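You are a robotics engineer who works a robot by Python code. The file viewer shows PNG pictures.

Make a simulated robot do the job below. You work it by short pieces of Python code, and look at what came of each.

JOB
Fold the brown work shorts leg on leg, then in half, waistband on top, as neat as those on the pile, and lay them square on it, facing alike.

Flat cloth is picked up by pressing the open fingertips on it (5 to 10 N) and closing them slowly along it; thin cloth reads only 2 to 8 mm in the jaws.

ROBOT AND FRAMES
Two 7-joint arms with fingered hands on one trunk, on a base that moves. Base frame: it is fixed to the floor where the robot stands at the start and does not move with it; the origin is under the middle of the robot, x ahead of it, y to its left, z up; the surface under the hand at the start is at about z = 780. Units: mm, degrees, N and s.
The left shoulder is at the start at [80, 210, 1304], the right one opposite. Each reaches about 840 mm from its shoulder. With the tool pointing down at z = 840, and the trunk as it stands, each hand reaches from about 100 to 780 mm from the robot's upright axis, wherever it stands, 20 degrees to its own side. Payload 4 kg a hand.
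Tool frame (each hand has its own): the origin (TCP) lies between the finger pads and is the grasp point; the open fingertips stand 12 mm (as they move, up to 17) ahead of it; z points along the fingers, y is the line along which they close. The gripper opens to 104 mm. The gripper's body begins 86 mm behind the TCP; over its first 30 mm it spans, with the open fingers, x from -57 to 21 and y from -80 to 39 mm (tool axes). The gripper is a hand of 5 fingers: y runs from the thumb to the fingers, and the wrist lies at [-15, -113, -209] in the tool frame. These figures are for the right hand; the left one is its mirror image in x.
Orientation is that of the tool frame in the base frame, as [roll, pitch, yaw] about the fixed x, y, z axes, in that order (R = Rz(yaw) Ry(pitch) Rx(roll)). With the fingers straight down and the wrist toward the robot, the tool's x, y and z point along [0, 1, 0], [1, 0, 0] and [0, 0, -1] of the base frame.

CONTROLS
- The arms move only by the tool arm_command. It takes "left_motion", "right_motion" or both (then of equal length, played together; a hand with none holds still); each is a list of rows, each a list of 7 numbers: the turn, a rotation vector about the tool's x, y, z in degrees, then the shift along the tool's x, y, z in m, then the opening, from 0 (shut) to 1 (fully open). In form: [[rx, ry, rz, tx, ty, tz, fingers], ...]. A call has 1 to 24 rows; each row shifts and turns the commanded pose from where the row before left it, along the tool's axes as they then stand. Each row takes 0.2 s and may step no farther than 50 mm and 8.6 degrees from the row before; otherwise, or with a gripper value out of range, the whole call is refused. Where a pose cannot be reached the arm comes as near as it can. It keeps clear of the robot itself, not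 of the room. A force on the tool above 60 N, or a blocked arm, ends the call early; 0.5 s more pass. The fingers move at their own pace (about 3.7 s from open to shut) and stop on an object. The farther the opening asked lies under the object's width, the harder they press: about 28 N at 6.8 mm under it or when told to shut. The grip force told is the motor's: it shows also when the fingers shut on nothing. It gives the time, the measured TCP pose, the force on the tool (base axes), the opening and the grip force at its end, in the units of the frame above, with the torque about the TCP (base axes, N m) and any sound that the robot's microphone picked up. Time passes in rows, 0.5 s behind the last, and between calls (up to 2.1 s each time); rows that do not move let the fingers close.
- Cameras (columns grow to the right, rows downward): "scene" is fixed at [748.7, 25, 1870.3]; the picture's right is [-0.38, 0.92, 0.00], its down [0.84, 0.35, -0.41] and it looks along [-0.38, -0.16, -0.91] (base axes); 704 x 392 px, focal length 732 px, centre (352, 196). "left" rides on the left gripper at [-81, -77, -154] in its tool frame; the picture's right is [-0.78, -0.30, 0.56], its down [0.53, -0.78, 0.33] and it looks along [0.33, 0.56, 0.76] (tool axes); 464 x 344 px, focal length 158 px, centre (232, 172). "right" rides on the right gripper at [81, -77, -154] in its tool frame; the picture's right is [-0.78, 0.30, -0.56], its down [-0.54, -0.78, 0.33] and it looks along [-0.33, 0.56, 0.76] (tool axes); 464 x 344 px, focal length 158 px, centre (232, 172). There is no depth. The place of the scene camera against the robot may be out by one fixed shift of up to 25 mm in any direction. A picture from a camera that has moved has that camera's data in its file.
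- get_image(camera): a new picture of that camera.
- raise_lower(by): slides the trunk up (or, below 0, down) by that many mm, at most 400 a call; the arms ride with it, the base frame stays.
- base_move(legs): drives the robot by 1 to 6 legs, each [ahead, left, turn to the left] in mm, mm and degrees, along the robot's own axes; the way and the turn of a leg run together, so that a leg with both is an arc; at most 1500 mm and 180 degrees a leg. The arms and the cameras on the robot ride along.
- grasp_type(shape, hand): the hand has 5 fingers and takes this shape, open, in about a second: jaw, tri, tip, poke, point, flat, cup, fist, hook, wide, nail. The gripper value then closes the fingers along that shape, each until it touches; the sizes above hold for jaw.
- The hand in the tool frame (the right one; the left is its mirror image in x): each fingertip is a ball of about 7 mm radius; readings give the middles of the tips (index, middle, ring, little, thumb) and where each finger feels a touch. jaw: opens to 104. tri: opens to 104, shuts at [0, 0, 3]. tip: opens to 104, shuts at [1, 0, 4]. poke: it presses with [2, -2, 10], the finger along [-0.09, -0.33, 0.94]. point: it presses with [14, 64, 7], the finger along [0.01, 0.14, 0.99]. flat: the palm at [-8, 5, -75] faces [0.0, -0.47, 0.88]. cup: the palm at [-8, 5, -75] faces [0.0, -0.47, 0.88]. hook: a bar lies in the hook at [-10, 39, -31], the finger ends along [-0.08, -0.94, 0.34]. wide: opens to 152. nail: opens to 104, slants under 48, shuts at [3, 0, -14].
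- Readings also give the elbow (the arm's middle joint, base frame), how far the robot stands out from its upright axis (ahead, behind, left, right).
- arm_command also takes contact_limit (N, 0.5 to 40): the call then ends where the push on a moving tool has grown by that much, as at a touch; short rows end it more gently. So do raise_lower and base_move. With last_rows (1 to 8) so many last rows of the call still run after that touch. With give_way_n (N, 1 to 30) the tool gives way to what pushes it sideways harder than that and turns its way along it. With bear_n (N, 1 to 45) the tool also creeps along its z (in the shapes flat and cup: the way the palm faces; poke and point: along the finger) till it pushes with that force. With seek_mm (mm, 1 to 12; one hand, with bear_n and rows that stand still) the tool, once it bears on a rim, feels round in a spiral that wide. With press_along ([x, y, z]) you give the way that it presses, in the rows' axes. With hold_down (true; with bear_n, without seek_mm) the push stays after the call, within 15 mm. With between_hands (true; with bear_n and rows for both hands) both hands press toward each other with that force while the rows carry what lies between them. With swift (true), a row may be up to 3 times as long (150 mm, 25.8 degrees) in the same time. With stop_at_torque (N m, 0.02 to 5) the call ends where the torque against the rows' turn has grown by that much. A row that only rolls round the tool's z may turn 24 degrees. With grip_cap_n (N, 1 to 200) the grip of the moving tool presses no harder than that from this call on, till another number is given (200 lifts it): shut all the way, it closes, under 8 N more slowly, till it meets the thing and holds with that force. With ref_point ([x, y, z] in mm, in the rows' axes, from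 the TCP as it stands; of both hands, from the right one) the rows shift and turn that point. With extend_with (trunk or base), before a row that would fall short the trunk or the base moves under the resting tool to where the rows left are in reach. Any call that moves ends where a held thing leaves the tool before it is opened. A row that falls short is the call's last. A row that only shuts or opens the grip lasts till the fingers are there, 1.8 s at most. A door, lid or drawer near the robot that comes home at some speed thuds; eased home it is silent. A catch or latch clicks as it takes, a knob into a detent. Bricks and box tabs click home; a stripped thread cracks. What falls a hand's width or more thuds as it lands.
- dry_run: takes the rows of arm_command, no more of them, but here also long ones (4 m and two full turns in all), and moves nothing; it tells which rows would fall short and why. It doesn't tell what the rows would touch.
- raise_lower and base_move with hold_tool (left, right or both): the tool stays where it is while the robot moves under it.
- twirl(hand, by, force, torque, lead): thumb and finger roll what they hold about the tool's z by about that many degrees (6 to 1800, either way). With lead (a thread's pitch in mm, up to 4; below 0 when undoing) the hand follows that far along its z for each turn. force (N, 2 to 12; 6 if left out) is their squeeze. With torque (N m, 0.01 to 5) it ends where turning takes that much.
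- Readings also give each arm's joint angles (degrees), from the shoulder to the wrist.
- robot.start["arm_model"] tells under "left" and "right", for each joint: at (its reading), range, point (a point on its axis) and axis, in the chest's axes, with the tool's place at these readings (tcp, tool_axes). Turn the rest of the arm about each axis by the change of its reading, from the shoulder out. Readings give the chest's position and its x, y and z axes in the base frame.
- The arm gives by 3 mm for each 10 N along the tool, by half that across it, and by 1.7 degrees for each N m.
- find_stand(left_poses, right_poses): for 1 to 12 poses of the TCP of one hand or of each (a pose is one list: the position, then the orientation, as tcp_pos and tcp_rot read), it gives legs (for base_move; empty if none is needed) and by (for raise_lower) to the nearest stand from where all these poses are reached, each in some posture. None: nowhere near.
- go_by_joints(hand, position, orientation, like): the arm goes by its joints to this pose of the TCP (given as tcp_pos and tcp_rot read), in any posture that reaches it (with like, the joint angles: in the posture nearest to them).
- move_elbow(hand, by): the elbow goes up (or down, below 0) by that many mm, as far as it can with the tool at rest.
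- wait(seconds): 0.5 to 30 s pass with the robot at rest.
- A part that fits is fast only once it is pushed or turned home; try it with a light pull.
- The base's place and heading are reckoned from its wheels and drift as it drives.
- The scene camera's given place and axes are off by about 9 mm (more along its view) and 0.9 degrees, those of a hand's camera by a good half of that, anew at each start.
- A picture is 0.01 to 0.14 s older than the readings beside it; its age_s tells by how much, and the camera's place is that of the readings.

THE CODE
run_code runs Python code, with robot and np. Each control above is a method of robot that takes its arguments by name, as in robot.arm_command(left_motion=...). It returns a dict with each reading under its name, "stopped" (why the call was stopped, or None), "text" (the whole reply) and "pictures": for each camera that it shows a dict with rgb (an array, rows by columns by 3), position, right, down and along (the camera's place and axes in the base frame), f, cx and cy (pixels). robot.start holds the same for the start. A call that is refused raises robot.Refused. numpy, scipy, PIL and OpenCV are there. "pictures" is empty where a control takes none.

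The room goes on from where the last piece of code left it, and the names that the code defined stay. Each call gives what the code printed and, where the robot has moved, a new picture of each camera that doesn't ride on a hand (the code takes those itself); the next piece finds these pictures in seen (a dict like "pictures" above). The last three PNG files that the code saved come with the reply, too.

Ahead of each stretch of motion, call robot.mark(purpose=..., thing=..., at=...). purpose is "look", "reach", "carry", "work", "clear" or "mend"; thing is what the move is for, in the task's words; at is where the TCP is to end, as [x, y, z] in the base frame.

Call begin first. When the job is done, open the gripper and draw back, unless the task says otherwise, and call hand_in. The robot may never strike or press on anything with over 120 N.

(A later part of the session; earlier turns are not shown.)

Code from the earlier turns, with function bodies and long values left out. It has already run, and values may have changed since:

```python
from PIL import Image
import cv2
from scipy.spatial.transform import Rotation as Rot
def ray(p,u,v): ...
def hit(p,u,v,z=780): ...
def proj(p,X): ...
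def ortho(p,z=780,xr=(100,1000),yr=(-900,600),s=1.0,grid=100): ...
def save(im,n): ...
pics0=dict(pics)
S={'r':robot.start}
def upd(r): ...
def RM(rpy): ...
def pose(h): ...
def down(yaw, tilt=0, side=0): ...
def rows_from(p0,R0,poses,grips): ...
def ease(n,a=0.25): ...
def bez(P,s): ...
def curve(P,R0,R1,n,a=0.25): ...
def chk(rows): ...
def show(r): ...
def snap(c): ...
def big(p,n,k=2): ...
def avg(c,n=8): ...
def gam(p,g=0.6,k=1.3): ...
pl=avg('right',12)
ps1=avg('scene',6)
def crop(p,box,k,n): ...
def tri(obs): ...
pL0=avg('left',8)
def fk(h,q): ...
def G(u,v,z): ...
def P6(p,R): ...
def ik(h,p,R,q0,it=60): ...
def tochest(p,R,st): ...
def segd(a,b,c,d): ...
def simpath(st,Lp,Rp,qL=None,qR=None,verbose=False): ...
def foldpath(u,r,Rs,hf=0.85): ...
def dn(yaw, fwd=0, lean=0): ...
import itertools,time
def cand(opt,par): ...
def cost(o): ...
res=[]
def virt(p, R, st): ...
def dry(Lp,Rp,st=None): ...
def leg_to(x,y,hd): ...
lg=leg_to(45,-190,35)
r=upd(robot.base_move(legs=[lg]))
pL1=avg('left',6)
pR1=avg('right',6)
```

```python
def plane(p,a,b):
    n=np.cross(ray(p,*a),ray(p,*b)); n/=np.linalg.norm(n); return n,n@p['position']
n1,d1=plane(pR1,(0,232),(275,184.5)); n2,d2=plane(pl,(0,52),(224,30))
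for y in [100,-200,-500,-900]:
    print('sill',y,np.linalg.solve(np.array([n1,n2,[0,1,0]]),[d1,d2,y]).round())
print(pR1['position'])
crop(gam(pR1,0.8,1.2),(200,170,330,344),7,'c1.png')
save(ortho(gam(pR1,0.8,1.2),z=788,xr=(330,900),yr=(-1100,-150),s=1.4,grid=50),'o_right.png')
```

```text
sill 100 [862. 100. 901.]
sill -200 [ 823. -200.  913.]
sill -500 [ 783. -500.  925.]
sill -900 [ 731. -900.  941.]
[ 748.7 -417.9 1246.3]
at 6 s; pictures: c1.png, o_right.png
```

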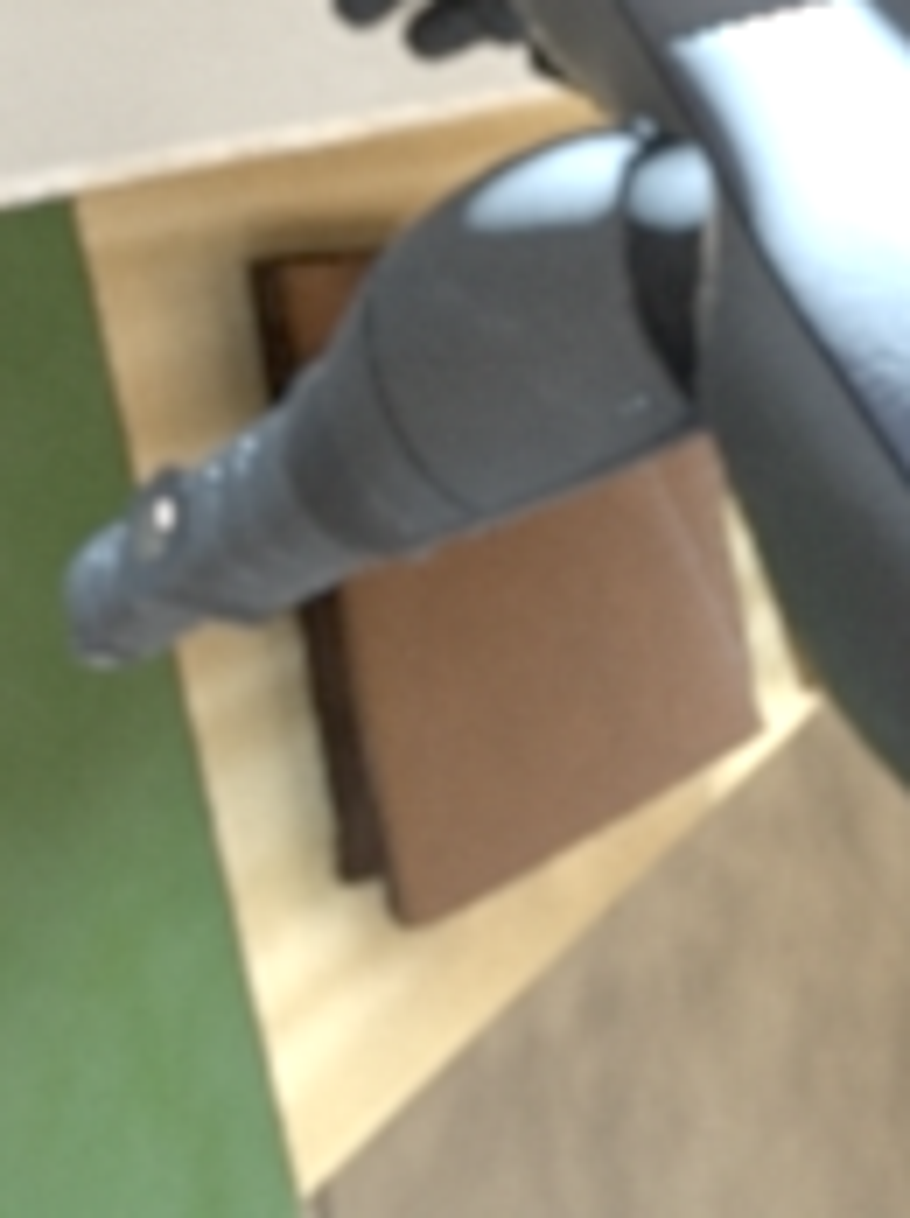

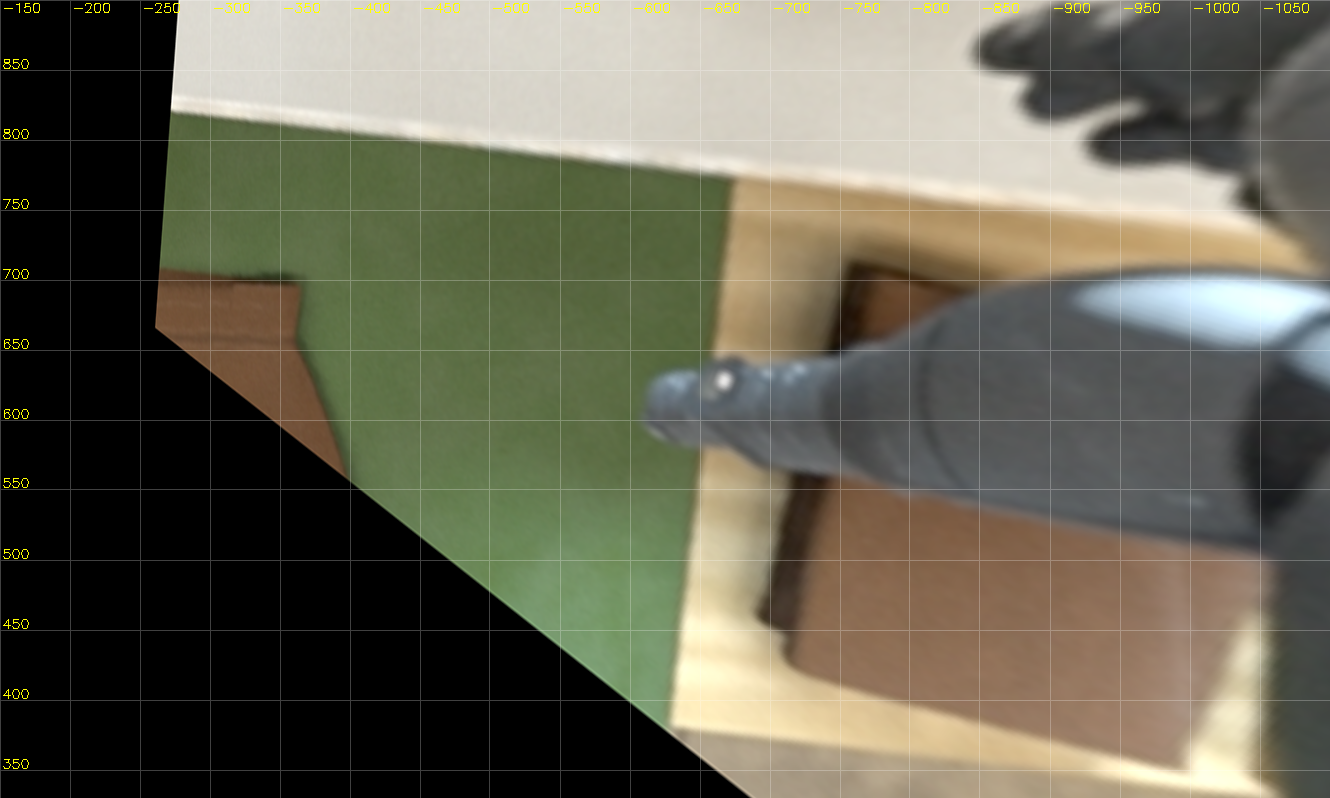

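```python
RL0=dn(-6,0,0); RR0=dn(174,15,0)
hL=G(-158,313-22,850); hR=G(268,196-22,850)
n=20
pL,RL=pose('left'); pR,RR=pose('right')
cL=curve([pL,[360,175,1010],hL+[0,0,90],hL],RL,RL0,n,0.2)
cR=curve([pR,[640,-300,1080],hR+[-30,-60,130],hR],RR,RR0,n,0.2)
g=list(np.linspace(1,0.48,12))+[0.48]*(n-12)
rl=rows_from(pL,RL,cL,g); rr=rows_from(pR,RR,cR,g)
print(chk(rl),chk(rr),hL,hR)
t=robot.dry_run(left_motion=rl,right_motion=rr)['text']; print(t)
if t.startswith('every row') and max(chk(rl)[0],chk(rr)[0])<=8.6 and max(chk(rl)[1],chk(rr)[1])<=50:
    robot.mark(purpose="reach",thing="hem corner and waist corner of the shorts' left leg",at=[float(x) for x in hL])
    r=upd(robot.arm_command(left_motion=rl,right_motion=rr)); show(r)
    print(r['left_fingertips'],r['right_fingertips'])
    pL2=avg('left',4); pR2=avg('right',4)
    big(gam(pL2,0.8,1.2),'left.png'); big(gam(pR2,0.8,1.2),'right.png')
```

```text
(np.float64(8.18), np.float64(17.7), 20) (np.float64(8.11), np.float64(39.1), 20) [304.81744959 172.14206501 850.        ] [715.97251744  10.53603116 850.        ]
every row is in reach
left fingertips at the last pose, as now bent (base frame): [[292.0, 114.0, 848.0], [309.0, 111.0, 847.0], [326.0, 109.0, 851.0], [341.0, 110.0, 870.0], [311.0, 230.0, 848.0]]
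right fingertips at the last pose, as now bent (base frame): [[719.0, 67.0, 845.0], [736.0, 66.0, 849.0], [751.0, 65.0, 857.0], [760.0, 62.0, 879.0], [712.0, -50.0, 848.0]]
stopped None clock 11.2
left tcp_pos=[304.6, 170.9, 850.5] tcp_rot=[179.9, 0.2, -6.0] force=[0.0, 0.0, 0.9] width=50.4 gripper_force=0.0 joint angles=[7.3, 27.7, -10.4, 65.0, 35.8, -114.1, -121.2] elbow=[77.0, 121.0, 1029.0]
right tcp_pos=[717.7, 8.2, 849.9] tcp_rot=[179.9, 14.9, 173.8] force=[0.9, 0.3, 0.9] width=49.5 gripper_force=0.2 joint angles=[32.4, 52.4, -68.2, 44.0, 69.9, -40.5, -56.5] elbow=[461.0, -317.0, 1115.0]
base [42.4, -183.1, 34.6] chest [45.4, -179.3, 1303.6]
[[-5.8, 31.9, 3.9], [11.0, 32.6, 3.7], [26.5, 32.1, -0.5], [42.9, 34.3, -11.7], [-0.2, -32.8, 3.1]] [[6.1, 31.5, 4.2], [-10.8, 32.6, 4.2], [-26.2, 31.7, -0.1], [-41.9, 34.6, -12.0], [-0.3, -32.0, 2.7]]
at 11 s; pictures: scene, left.png, right.png
```

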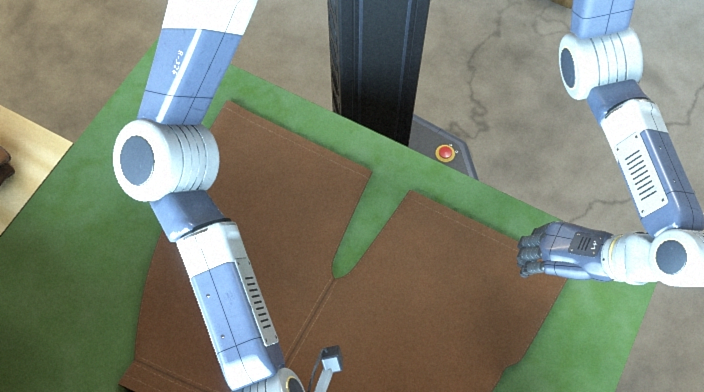

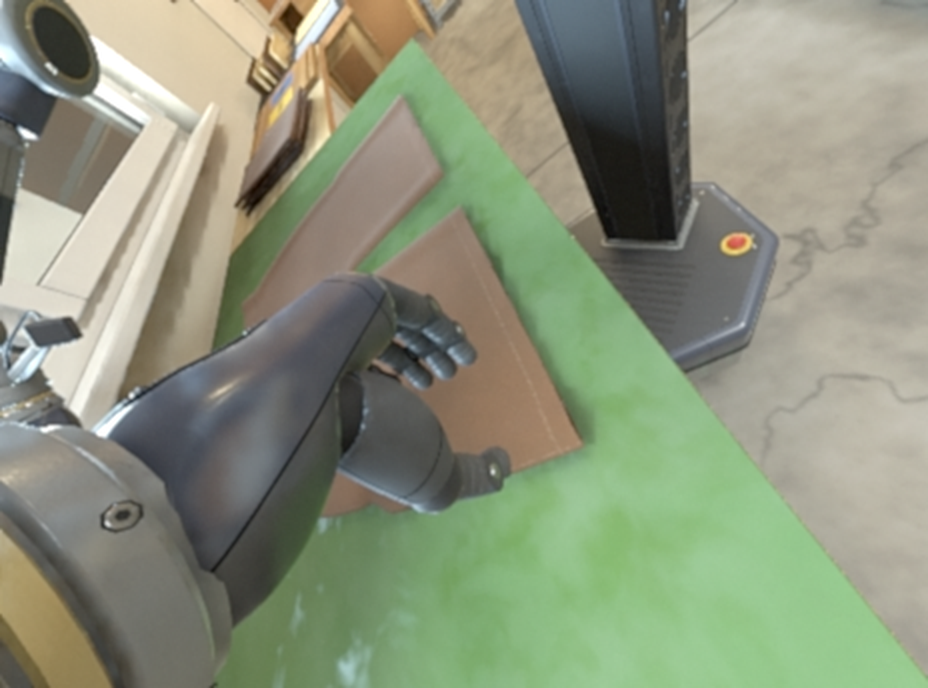

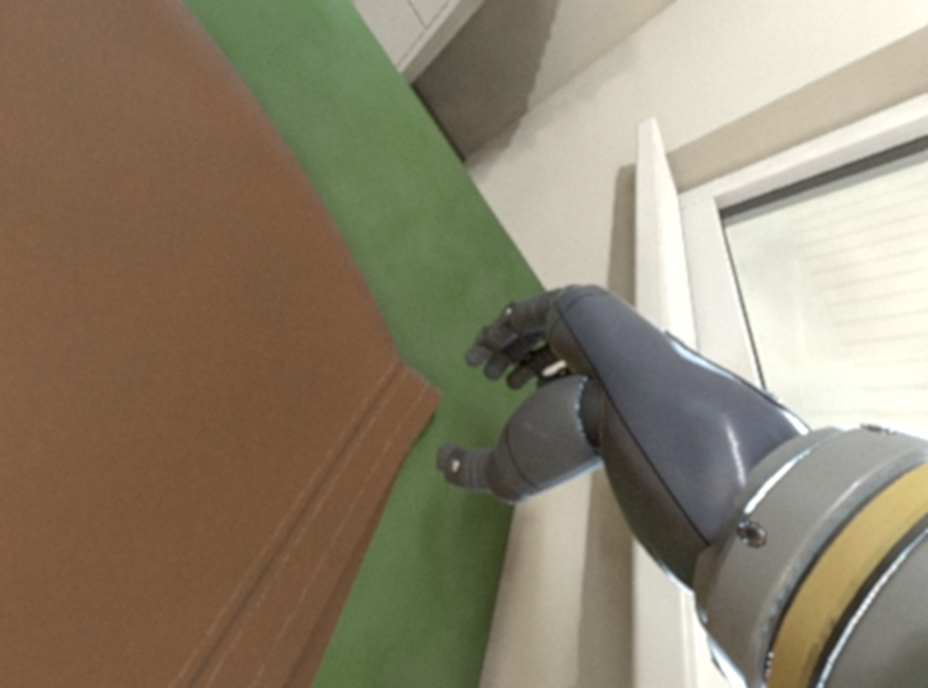

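```python
def tips(h):
    p,R=pose(h); return p+R.apply(np.array(S['r'][h+'_fingertips']))
def omark(p,z,xr,yr,s,pts,n,grid=25,g=(0.8,1.2)):
    im=ortho(gam(p,*g),z=z,xr=xr,yr=yr,s=s,grid=grid)
    for q in pts: cv2.circle(im,(int((yr[1]-q[1])*s),int((xr[1]-q[0])*s)),int(7*s),(255,0,0),1)
    save(im,n)
omark(pL2,786,(200,450),(30,280),3.5,tips('left'),'o_left.png')
omark(pR2,786,(580,830),(-130,120),3.5,tips('right'),'o_right.png')
print('waist corner',tri([(pR2,220,198),(pics0['left'],517/2,319/2),(pics0['right'],310/2,134/2)]))
print('hem corner',tri([(pL2,291,222.5),(ps1,571,266.5)]), tri([(pL2,291,222.5),(pL1,*proj(pL1,[275,198,788])[0])]))
crop(gam(pL2,0.8,1.2),(100,10,230,130),8,'c1.png')
```

```text
waist corner (array([711.8,  11.6, 829.5]), [4.0, 2.1, 1.9])
hem corner (array([272.3, 205.3, 771.2]), [3.6, 3.6]) (array([271.4, 206.6, 772.7]), [3.3, 3.3])
at 11 s; pictures: o_left.png, o_right.png, c1.png
```

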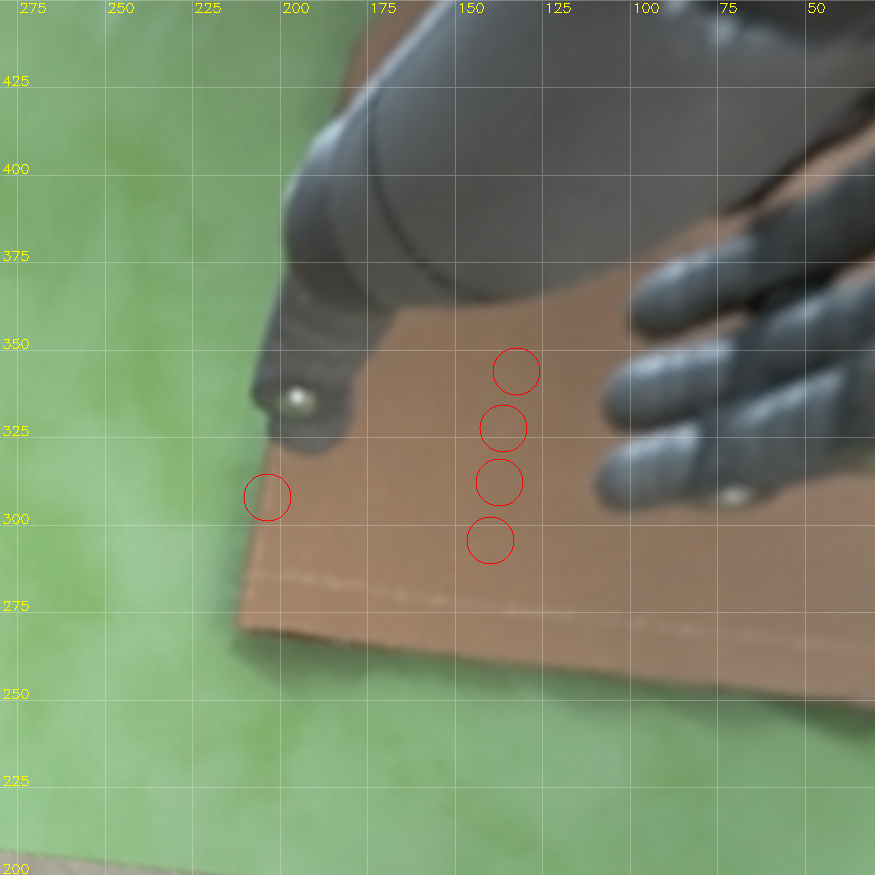

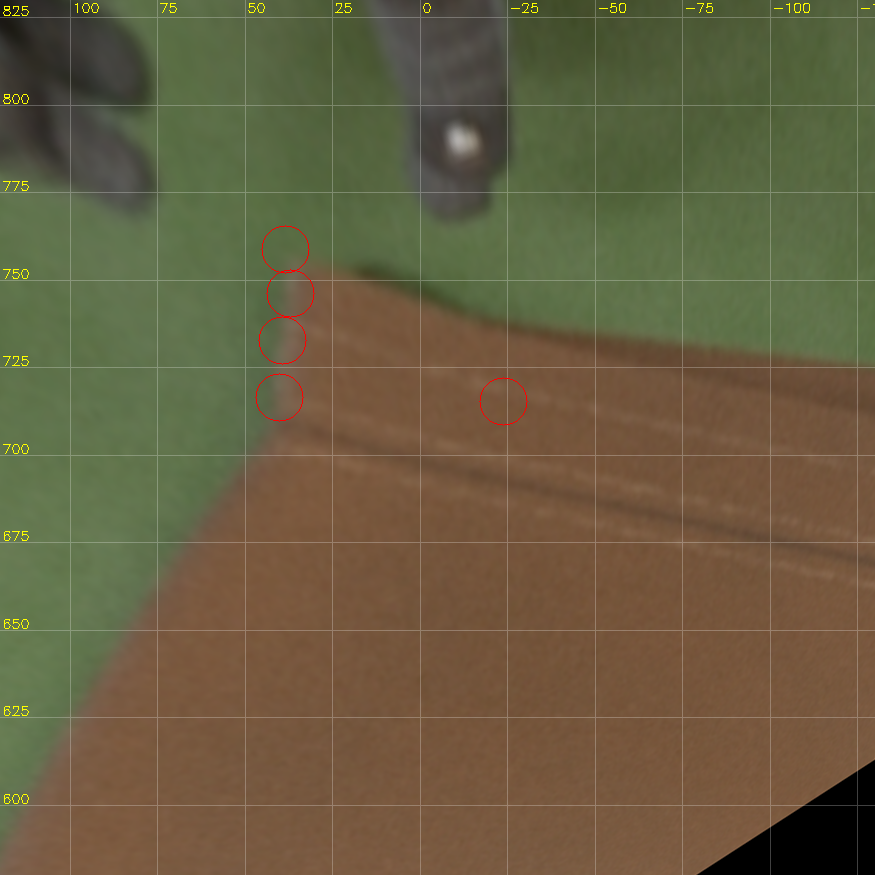

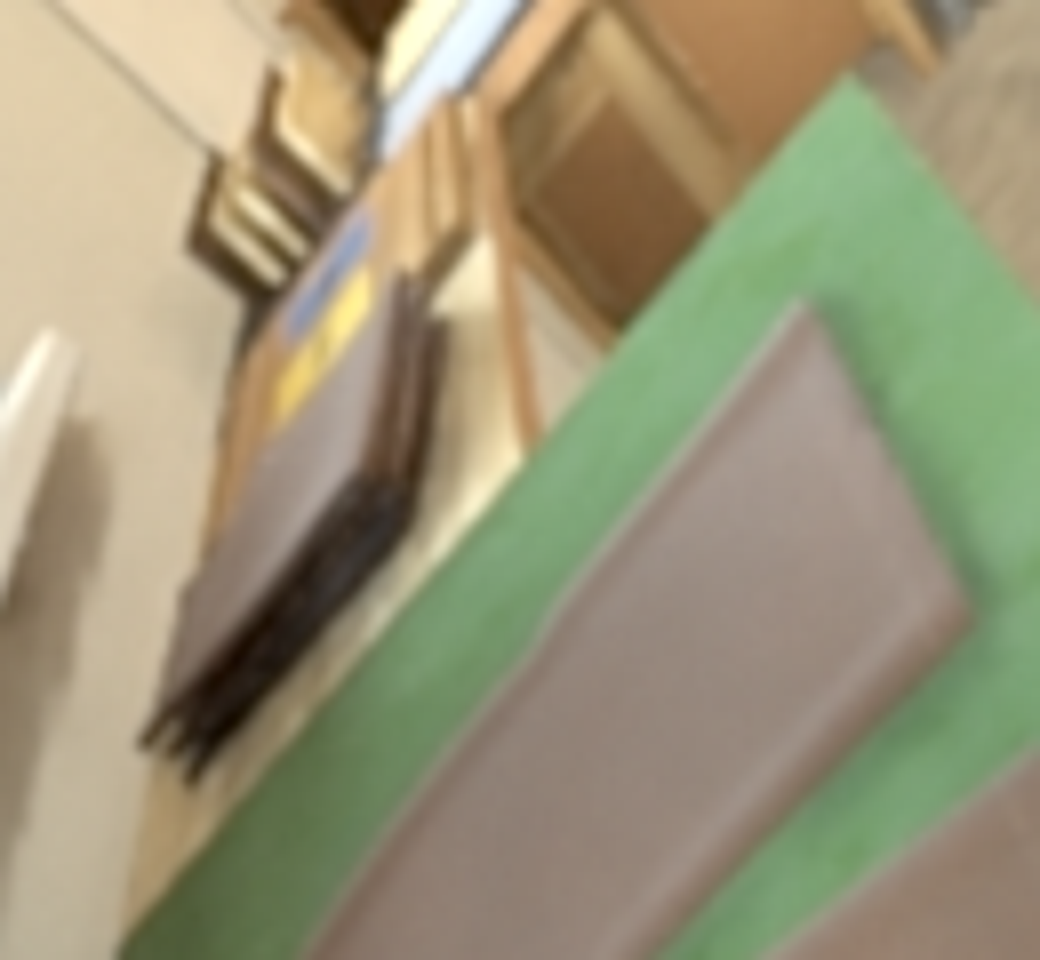

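```python
def zoom(p,box,k,n,pts=(),rad=7):
    im=np.array(Image.fromarray(p['rgb']).crop(box).resize(((box[2]-box[0])*k,(box[3]-box[1])*k),Image.BICUBIC))
    for X in pts:
        uv,zc=proj(p,X); cv2.circle(im,(int((uv[0]-box[0])*k),int((uv[1]-box[1])*k)),max(1,int(rad*p['f']/zc*k)),(255,0,0),1)
    save(im,n)
zoom(gam(pL2,0.7,1.2),(180,140,300,260),8,'c1.png',tips('left'))
zoom(gam(pR2,0.7,1.2),(190,140,310,260),8,'c2.png',tips('right'))
ps3=avg('scene',4)
zoom(ps3,(490,200,610,310),8,'c3.png',tips('left'))
```

```text
at 11 s; pictures: c1.png, c2.png, c3.png
```

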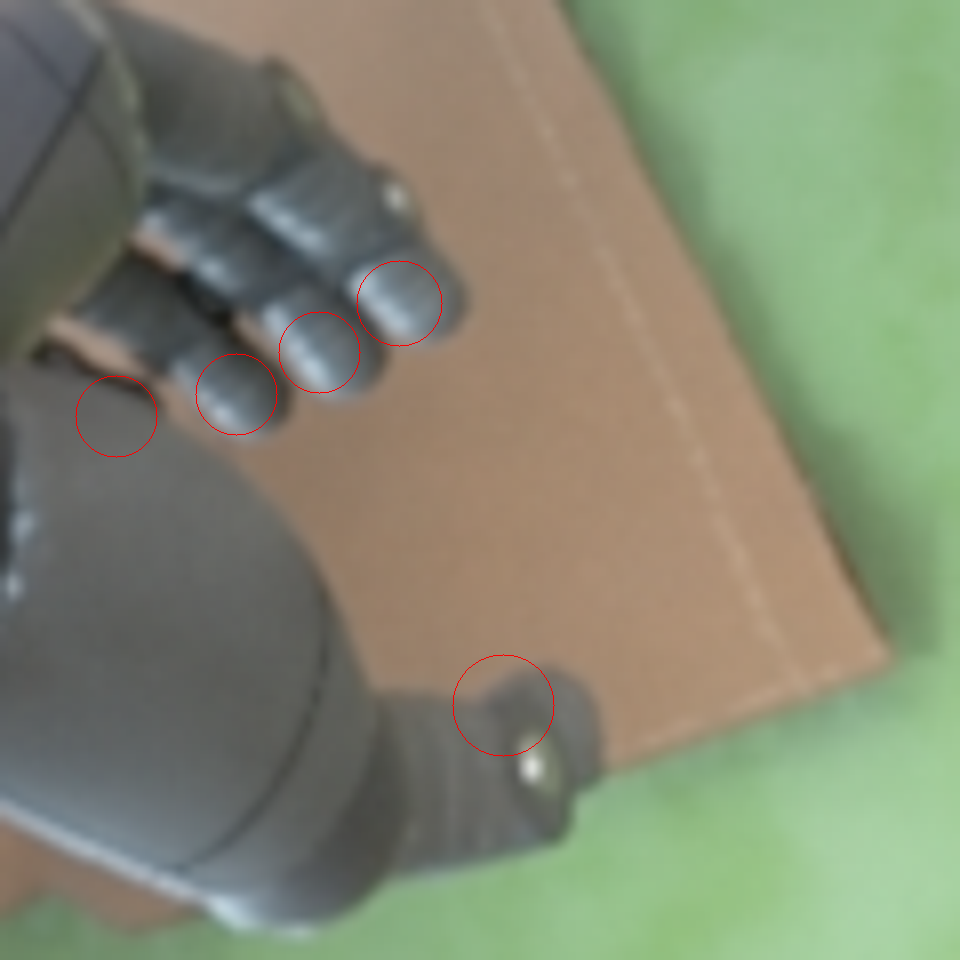

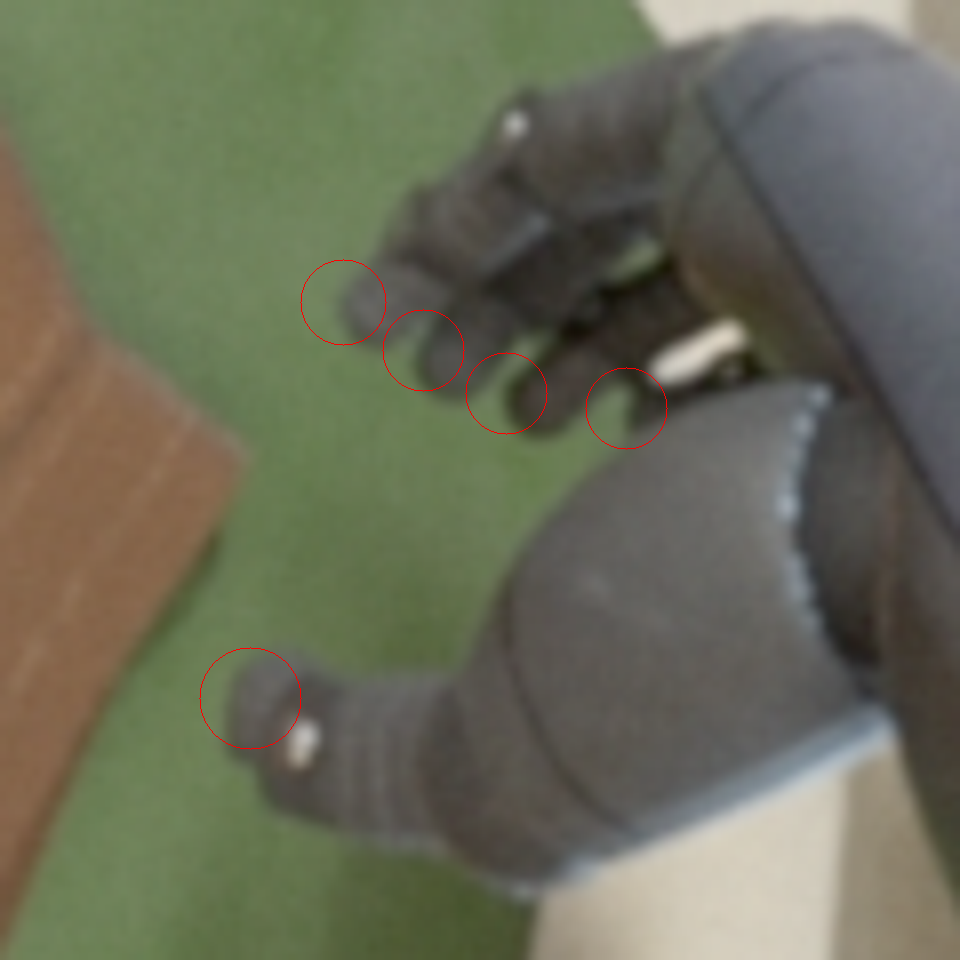

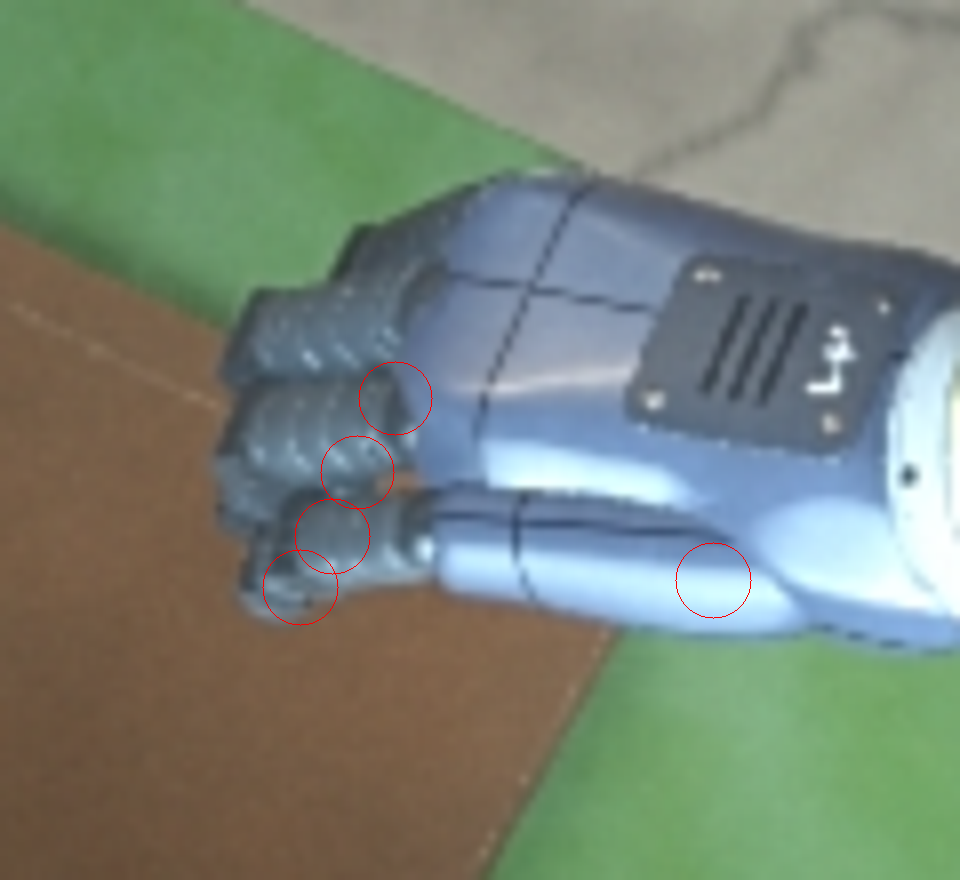

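```python
from scipy.optimize import least_squares
OBS=[]  # (pic, cam, epoch, name or fixed point, uv, sigma)
def oo(p,cam,ep,z,d,sg=0.8):
    for k,(x,y) in d.items(): OBS.append((p,cam,ep,k,proj(p,[x,y,z])[0],sg))
def op(p,cam,ep,d,sg=0.8):
    for k,uv in d.items(): OBS.append((p,cam,ep,k,np.array(uv,float),sg))
oo(ps1,'scene',None,788,dict(hLo=(276,202),hRo=(209,-430),cr=(434,-133),hRi=(238,-148),wR=(703,-361),sR=(662,-358),nL=(466,151),nR=(406,-418)))
op(ps1,'scene',None,dict(tS=(73.2,143),tG=(163,33),tL=(661.5,268.5),hLi=(411,190)),1.0)
oo(pL0,'left',0,788,dict(wL=(742,26),sL=(697,31),sC=(654,-162),wR=(697,-369),sR=(656,-364),cr=(425,-137)))
oo(pics0['right'],'right',0,780,dict(cr=(436,-130),wL=(765,36),wR=(715,-367),hRi=(240,-148),hRo=(211,-429),hLi=(247,-78)))
op(pl,'right',0,dict(tS=(460/3,733/3),tG=(667/3,925/3)))
oo(pL1,'left',1,788,dict(wL=(749,21),sL=(702,29),nL=(462,146),hLo=(275,198),tL=(227,323)))
oo(pR1,'right',1,788,dict(wR=(698,-364),sR=(656,-362),tS=(382,-628)))
oo(pL2,'left',1,786,dict(hLo=(270.5,211.5)))
op(pL2,'left',1,dict(hLi=(231,102.5),hRi=(100+972/8,10+610/8),hRo=(100+803/8,10+295/8),tG=(100+850/8,10+70/8)))
oo(pR2,'right',1,786,dict(wL=(755,37),sL=(708,39)))
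tl=tips('left');tr=tips('right')
for i,uv in zip([0,1,2,4],[(422,302),(342,360),(250,400),(550,722)]): OBS.append((pL2,'left',-1,tl[i],np.array([180,140])+np.array(uv)/8,1.0))
for i,uv in zip([0,1,2,4],[(385,303),(458,358),(545,398),(278,702)]): OBS.append((pR2,'right',-1,tr[i],np.array([190,140])+np.array(uv)/8,1.0))
CAL={}
def corr(p,c6):
    q=dict(p); B=np.array([p['right'],p['down'],p['along']]).T
    B2=B@Rot.from_rotvec(np.radians(c6[3:])).as_matrix()
    q['position']=p['position']+B@c6[:3]; q['right'],q['down'],q['along']=B2.T; return q
def odo(X,e):
    c=np.array([42,-183,0.]); return Rot.from_euler('z',e[2],degrees=True).apply(X-c)+c+[e[0],e[1],0]
def BA(nep=1):
    names=sorted({o[3] for o in OBS if isinstance(o[3],str)})
    X0=[]
    for nme in names:
        o=[o for o in OBS if isinstance(o[3],str) and o[3]==nme][0]; X0.append(hit(o[0],*o[4],785))
    x0=np.r_[np.zeros(18+3*nep),780,6,np.ravel(X0)]
    def unpack(x):
        return dict(scene=x[:6],left=x[6:12],right=x[12:18]),x[18:18+3*nep].reshape(-1,3),x[18+3*nep],x[19+3*nep],dict(zip(names,x[20+3*nep:].reshape(-1,3)))
    def f(x):
        cal,E,zt,th,L=unpack(x); r=[]
        for p,cam,ep,k,uv,sg in OBS:
            X=L[k] if isinstance(k,str) else k
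            if ep is not None and ep>=1: X=odo(X,E[ep-1])
            r+=list((proj(corr(p,cal[cam]),X)[0]-uv)/sg)
        r+=list(cal['scene']/[10,10,14,.7,.7,.7])+list(cal['left']/[4,4,5,.45,.45,.45])+list(cal['right']/[4,4,5,.45,.45,.45])
        r+=list((E/[4,4,.4]).ravel())+[(zt-780)/ZS,(th-6)/3]
        for k in names:
            if k[0]=='t': r.append((L[k][2]-zt)/1.5)
            elif k[0]!='p': r.append((L[k][2]-zt-th)/2.5)
        return np.array(r)
    s=least_squares(f,x0,loss='soft_l1',f_scale=2)
    print('rms',np.sqrt(np.mean(s.fun**2))); return unpack(s.x)
ZS=4
CAL,E,zt,th,LM=BA()
for k,v in CAL.items(): print(k,v.round(2))
print(E.round(2),zt,th)
for k,v in LM.items(): print(k,v.round(1),odo(v,E[0]).round(1))
```

```text
rms 0.5061438591933157
scene [ 0.6  -3.76  5.33 -0.2   0.21 -0.06]
left [-3.43 -0.75  8.42 -0.3  -0.23  0.12]
right [-5.2  -1.98 -1.25 -0.32 -0.13 -0.35]
[[-1.64  2.25 -0.39]] 779.5276405469268 5.947170543411166
cr [ 430.3 -128.6  785. ] [ 429. -129.  785.]
hLi [243.6 -73.8 782.2] [242.6 -73.  782.2]
hLo [274.1 205.5 786.7] [275.1 206.2 786.7]
hRi [ 236.2 -144.1  785.9] [ 234.9 -143.1  785.9]
hRo [ 208.1 -423.3  786.5] [ 204.8 -422.2  786.5]
nL [462.2 154.9 785.1] [462.8 154.3 785.1]
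nR [ 403.3 -412.8  785.5] [ 400.1 -413.   785.5]
sC [ 658.  -153.3  785.5] [ 656.6 -155.2  785.5]
sL [702.3  39.6 784. ] [702.2  37.4 784. ]
sR [ 658.8 -353.5  785.2] [ 656.  -355.5  785.2]
tG [ 121.8 -596.1  779.6] [ 117.3 -594.3  779.6]
tL [220.9 335.9 779.4] [222.8 336.9 779.4]
tS [ 379.2 -628.2  779.5] [ 374.5 -628.2  779.5]
wL [746.1  34.7 787.1] [745.9  32.2 787.1]
wR [ 699.7 -356.4  786.6] [ 696.8 -358.6  786.6]
at 11 s; pictures: none, as the robot has not moved
```

```python
TH=np.radians(-6.5); C=np.array([429,-129.]); U=np.array([np.cos(TH),np.sin(TH)]); V=np.array([-U[1],U[0]])
def uvz(p): d=np.array(p[:2])-C; return np.array([d@U,d@V,p[2]]).round(1)
def csnap(c,n=4): return corr(avg(c,n),CAL[c])
def move2(cL,cR,gL,gR,**kw):
    a={}
    if cL is not None: a['left_motion']=rows_from(*pose('left'),cL,gL if np.ndim(gL) else [gL]*len(cL))
    if cR is not None: a['right_motion']=rows_from(*pose('right'),cR,gR if np.ndim(gR) else [gR]*len(cR))
    r=upd(robot.arm_command(**a,**kw)); show(r); return r
pL,RL=pose('left'); pR,RR=pose('right')
gL=G(-160,291,799); gR=G(269,174.5,799)
robot.mark(purpose="reach",thing="hem corner and waist corner of the shorts' left leg",at=[float(x) for x in G(-160,291,792)])
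r=move2(curve([pL,gL+[0,0,25],gL],RL,RL0,5),curve([pR,gR+[0,0,25],gR],RR,RR0,5),0.48,0.48)
still=[[0,0,0,0,0,0,0.48]]*5
r=upd(robot.arm_command(left_motion=still,right_motion=still,bear_n=7)); print(r['text'])
pL3=csnap('left'); pR3=csnap('right')
zoom(gam(pL3,0.7,1.2),(160,120,340,280),6,'c1.png'); zoom(gam(pR3,0.7,1.2),(140,120,320,280),6,'c2.png')
```

```text
stopped None clock 12.7
left tcp_pos=[303.4, 179.1, 798.8] tcp_rot=[-180.0, -0.1, -6.0] force=[-0.9, -0.4, 0.6] width=50.4 gripper_force=0.0 joint angles=[8.1, 28.1, -11.2, 54.7, 34.1, -105.7, -127.6] elbow=[76.0, 124.0, 1030.0]
right tcp_pos=[716.4, 14.6, 798.2] tcp_rot=[179.9, 14.9, 173.8] force=[1.7, -1.6, 1.8] width=49.5 gripper_force=0.1 joint angles=[24.6, 50.3, -62.9, 30.4, 76.7, -34.8, -68.9] elbow=[452.0, -286.0, 1105.0]
base [42.4, -183.1, 34.6] chest [45.4, -179.1, 1303.6]
clock: 14.5
left_tcp_pos: [303.0, 179.0, 793.1]
left_tcp_rot: [179.6, -0.2, -6.0]
left_force: [-1.3, 1.3, 8.1]
left_mean force: [-0.89, 0.59, 4.61]
left_ft_torque: [-0.16, -0.01, 0.1]
left_width: 49.9
left_gripper_force: 0.1
left_shape: jaw
left_fingertips: [[-5.8, 31.9, 3.9], [11.0, 32.6, 3.7], [26.5, 32.1, -0.5], [42.9, 34.3, -11.7], [-0.2, -32.8, 3.1]]
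left_joint angles: [8.1, 28.5, -11.1, 52.7, 34.3, -104.7, -128.5]
left_elbow: [78.0, 126.0, 1031.0]
right_tcp_pos: [717.4, 15.1, 794.7]
right_tcp_rot: [-180.0, 15.0, 174.0]
right_force: [1.3, 0.2, 4.4]
right_mean force: [0.15, -0.51, 3.89]
right_ft_torque: [0.03, 0.18, 0.29]
right_width: 49.9
right_gripper_force: 0.0
right_shape: jaw
right_fingertips: [[6.1, 31.5, 4.2], [-10.8, 32.6, 4.2], [-26.2, 31.7, -0.1], [-41.9, 34.6, -12.0], [-0.7, -33.0, 2.5]]
right_touch: [[8.8, 34.6, 11.7], -, -, -, -]
right_joint angles: [23.3, 50.6, -61.8, 28.1, 78.0, -34.5, -71.1]
right_elbow: [452.0, -281.0, 1106.0]
left joints allow a turn about the tool's z of: [70.0, -290.0]
right joints allow a turn about the tool's z of: [10.0, -20.0]
trunk travel left (down, up): [-678.0, 162.0]
robot x, y, heading: [42.4, -183.1, 34.6]
stands out: [730.0, 270.0, 280.0, 390.0]
chest position: [44.2, -179.5, 1303.7]
chest axes: [[0.8221, 0.5693, -0.002], [-0.5693, 0.8221, 0.0], [0.0016, 0.0011, 1.0]]
at 14 s; pictures: scene, c1.png, c2.png
```

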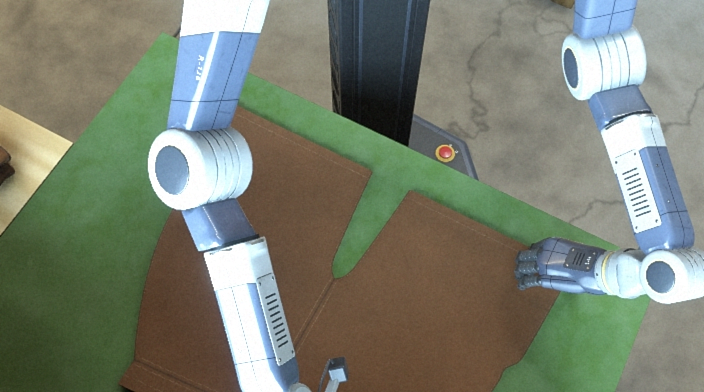

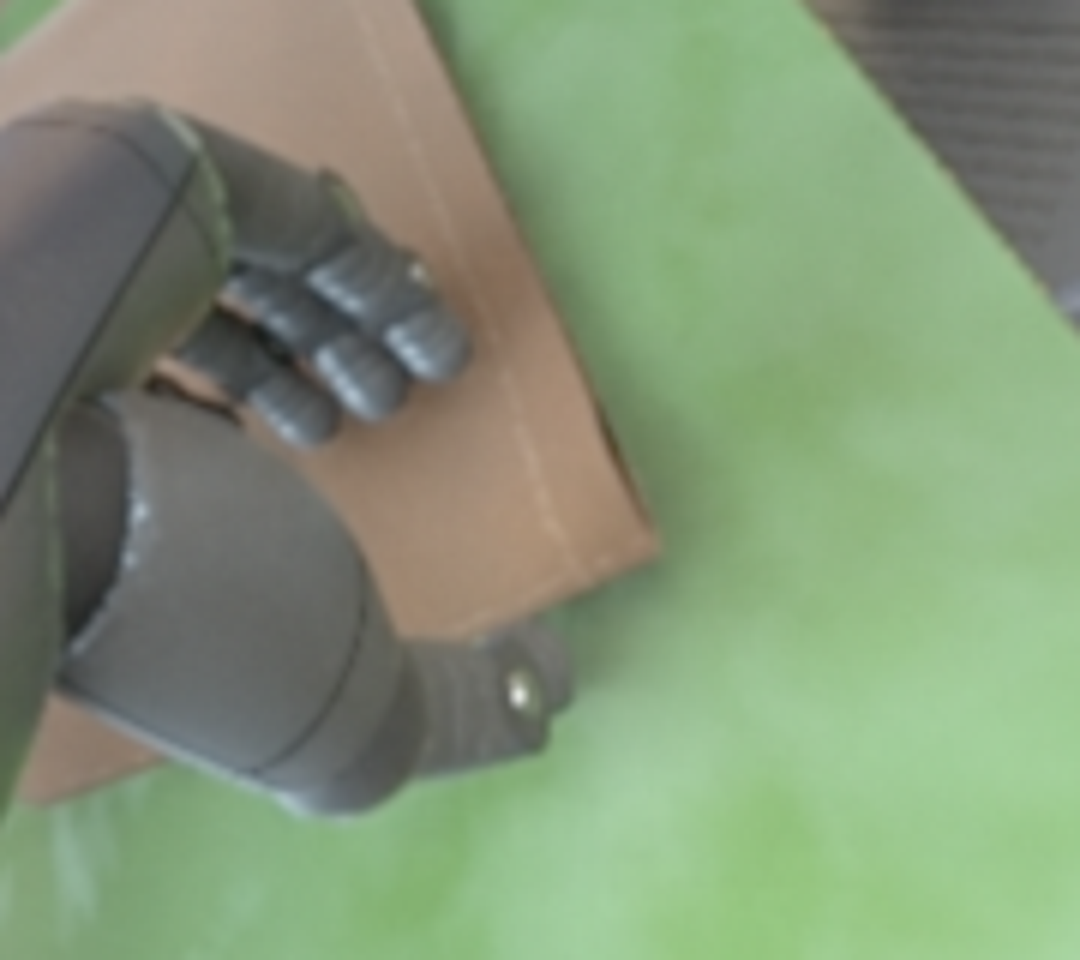

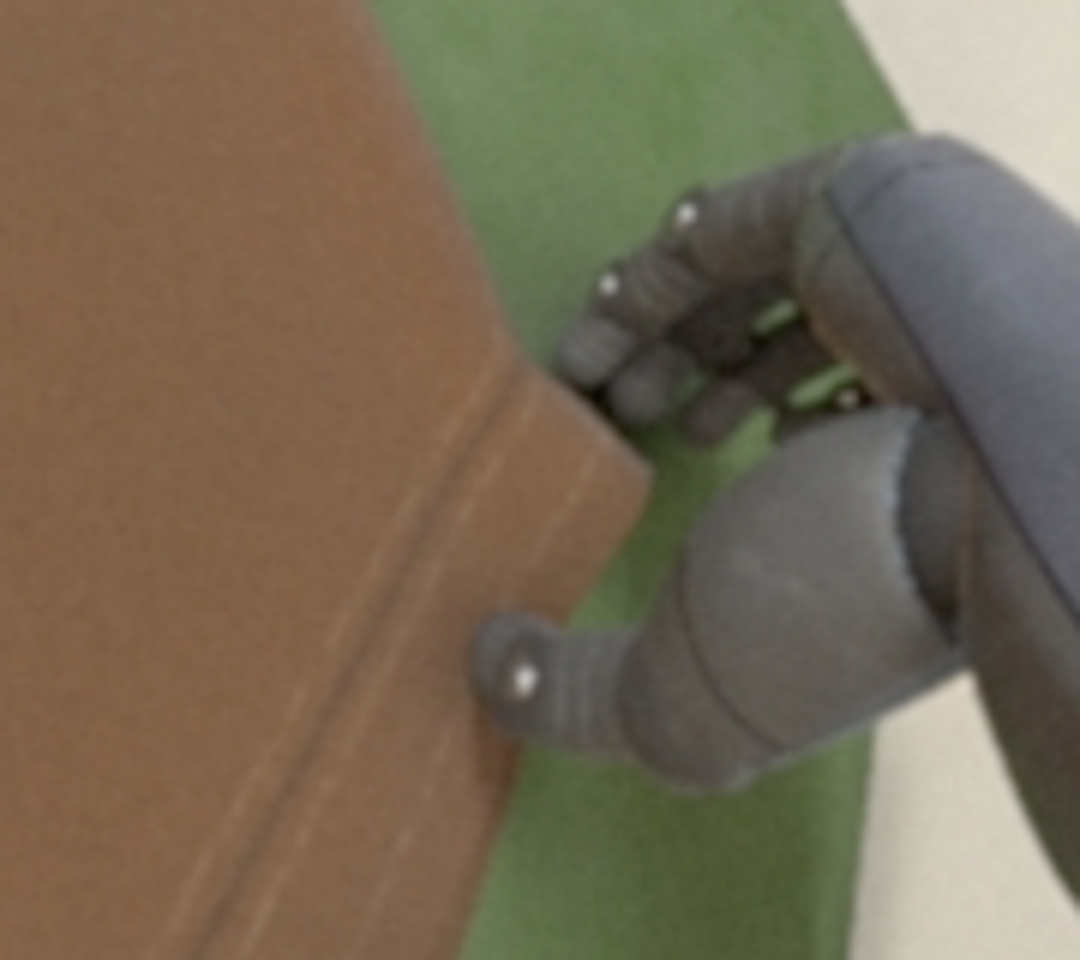

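```python
gs=list(np.linspace(0.48,0,11)[1:])
rl=[[0,0,0,0,0.002,0,float(g)] for g in gs]+[[0,0,0,0,0,0,0]]*3
rr=[[0,0,0,0,-0.002,0,float(g)] for g in gs]+[[0,0,0,0,0,0,0]]*3
robot.mark(purpose="work",thing="pinch the left edge of the shorts",at=[float(x) for x in G(-160,271,793)])
r=upd(robot.arm_command(left_motion=rl,right_motion=rr,bear_n=7)); print(r['text'])
pL3=csnap('left'); pR3=csnap('right')
zoom(gam(pL3,0.7,1.2),(160,120,340,280),6,'c1.png'); zoom(gam(pR3,0.7,1.2),(140,120,320,280),6,'c2.png')
```

```text
clock: 17.6
left_tcp_pos: [300.8, 159.1, 793.4]
left_tcp_rot: [179.9, -0.2, -6.1]
left_force: [-0.9, 1.2, 8.6]
left_mean force: [-0.83, 1.8, 7.53]
left_ft_torque: [-0.06, 0.05, -0.01]
left_width: 6.2
left_gripper_force: 27.9
left_shape: jaw
left_fingertips: [[-0.7, 12.9, 4.3], [11.8, 8.7, 3.4], [26.5, 6.2, 1.2], [43.0, 8.0, -12.2], [0.0, -0.8, -1.1]]
left_joint angles: [6.6, 25.6, -11.4, 56.9, 34.6, -104.6, -126.0]
left_elbow: [70.0, 114.0, 1025.0]
right_tcp_pos: [717.9, -3.5, 795.8]
right_tcp_rot: [179.5, 15.1, 173.8]
right_force: [3.0, 3.1, 9.6]
right_mean force: [2.64, 2.61, 9.63]
right_ft_torque: [0.11, 0.35, 0.22]
right_width: 4.4
right_gripper_force: 28.3
right_shape: jaw
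right_fingertips: [[10.9, 10.2, 3.9], [-11.8, 7.3, 3.0], [-26.7, 3.7, 0.1], [-43.5, 6.3, -11.8], [2.0, 2.2, -1.9]]
right_touch: [[16.2, 9.9, 11.1], -, -, -, -]
right_joint angles: [27.6, 48.9, -62.1, 32.0, 76.7, -35.5, -71.7]
right_elbow: [448.0, -298.0, 1100.0]
left joints allow a turn about the tool's z of: [70.0, -280.0]
right joints allow a turn about the tool's z of: [10.0, -20.0]
trunk travel left (down, up): [-678.0, 162.0]
robot x, y, heading: [42.4, -183.1, 34.6]
stands out: [710.0, 270.0, 280.0, 400.0]
chest position: [43.3, -180.1, 1303.7]
chest axes: [[0.8221, 0.5693, -0.0012], [-0.5693, 0.8221, -0.0001], [0.0009, 0.0007, 1.0]]
at 18 s; pictures: scene, c1.png, c2.png
```

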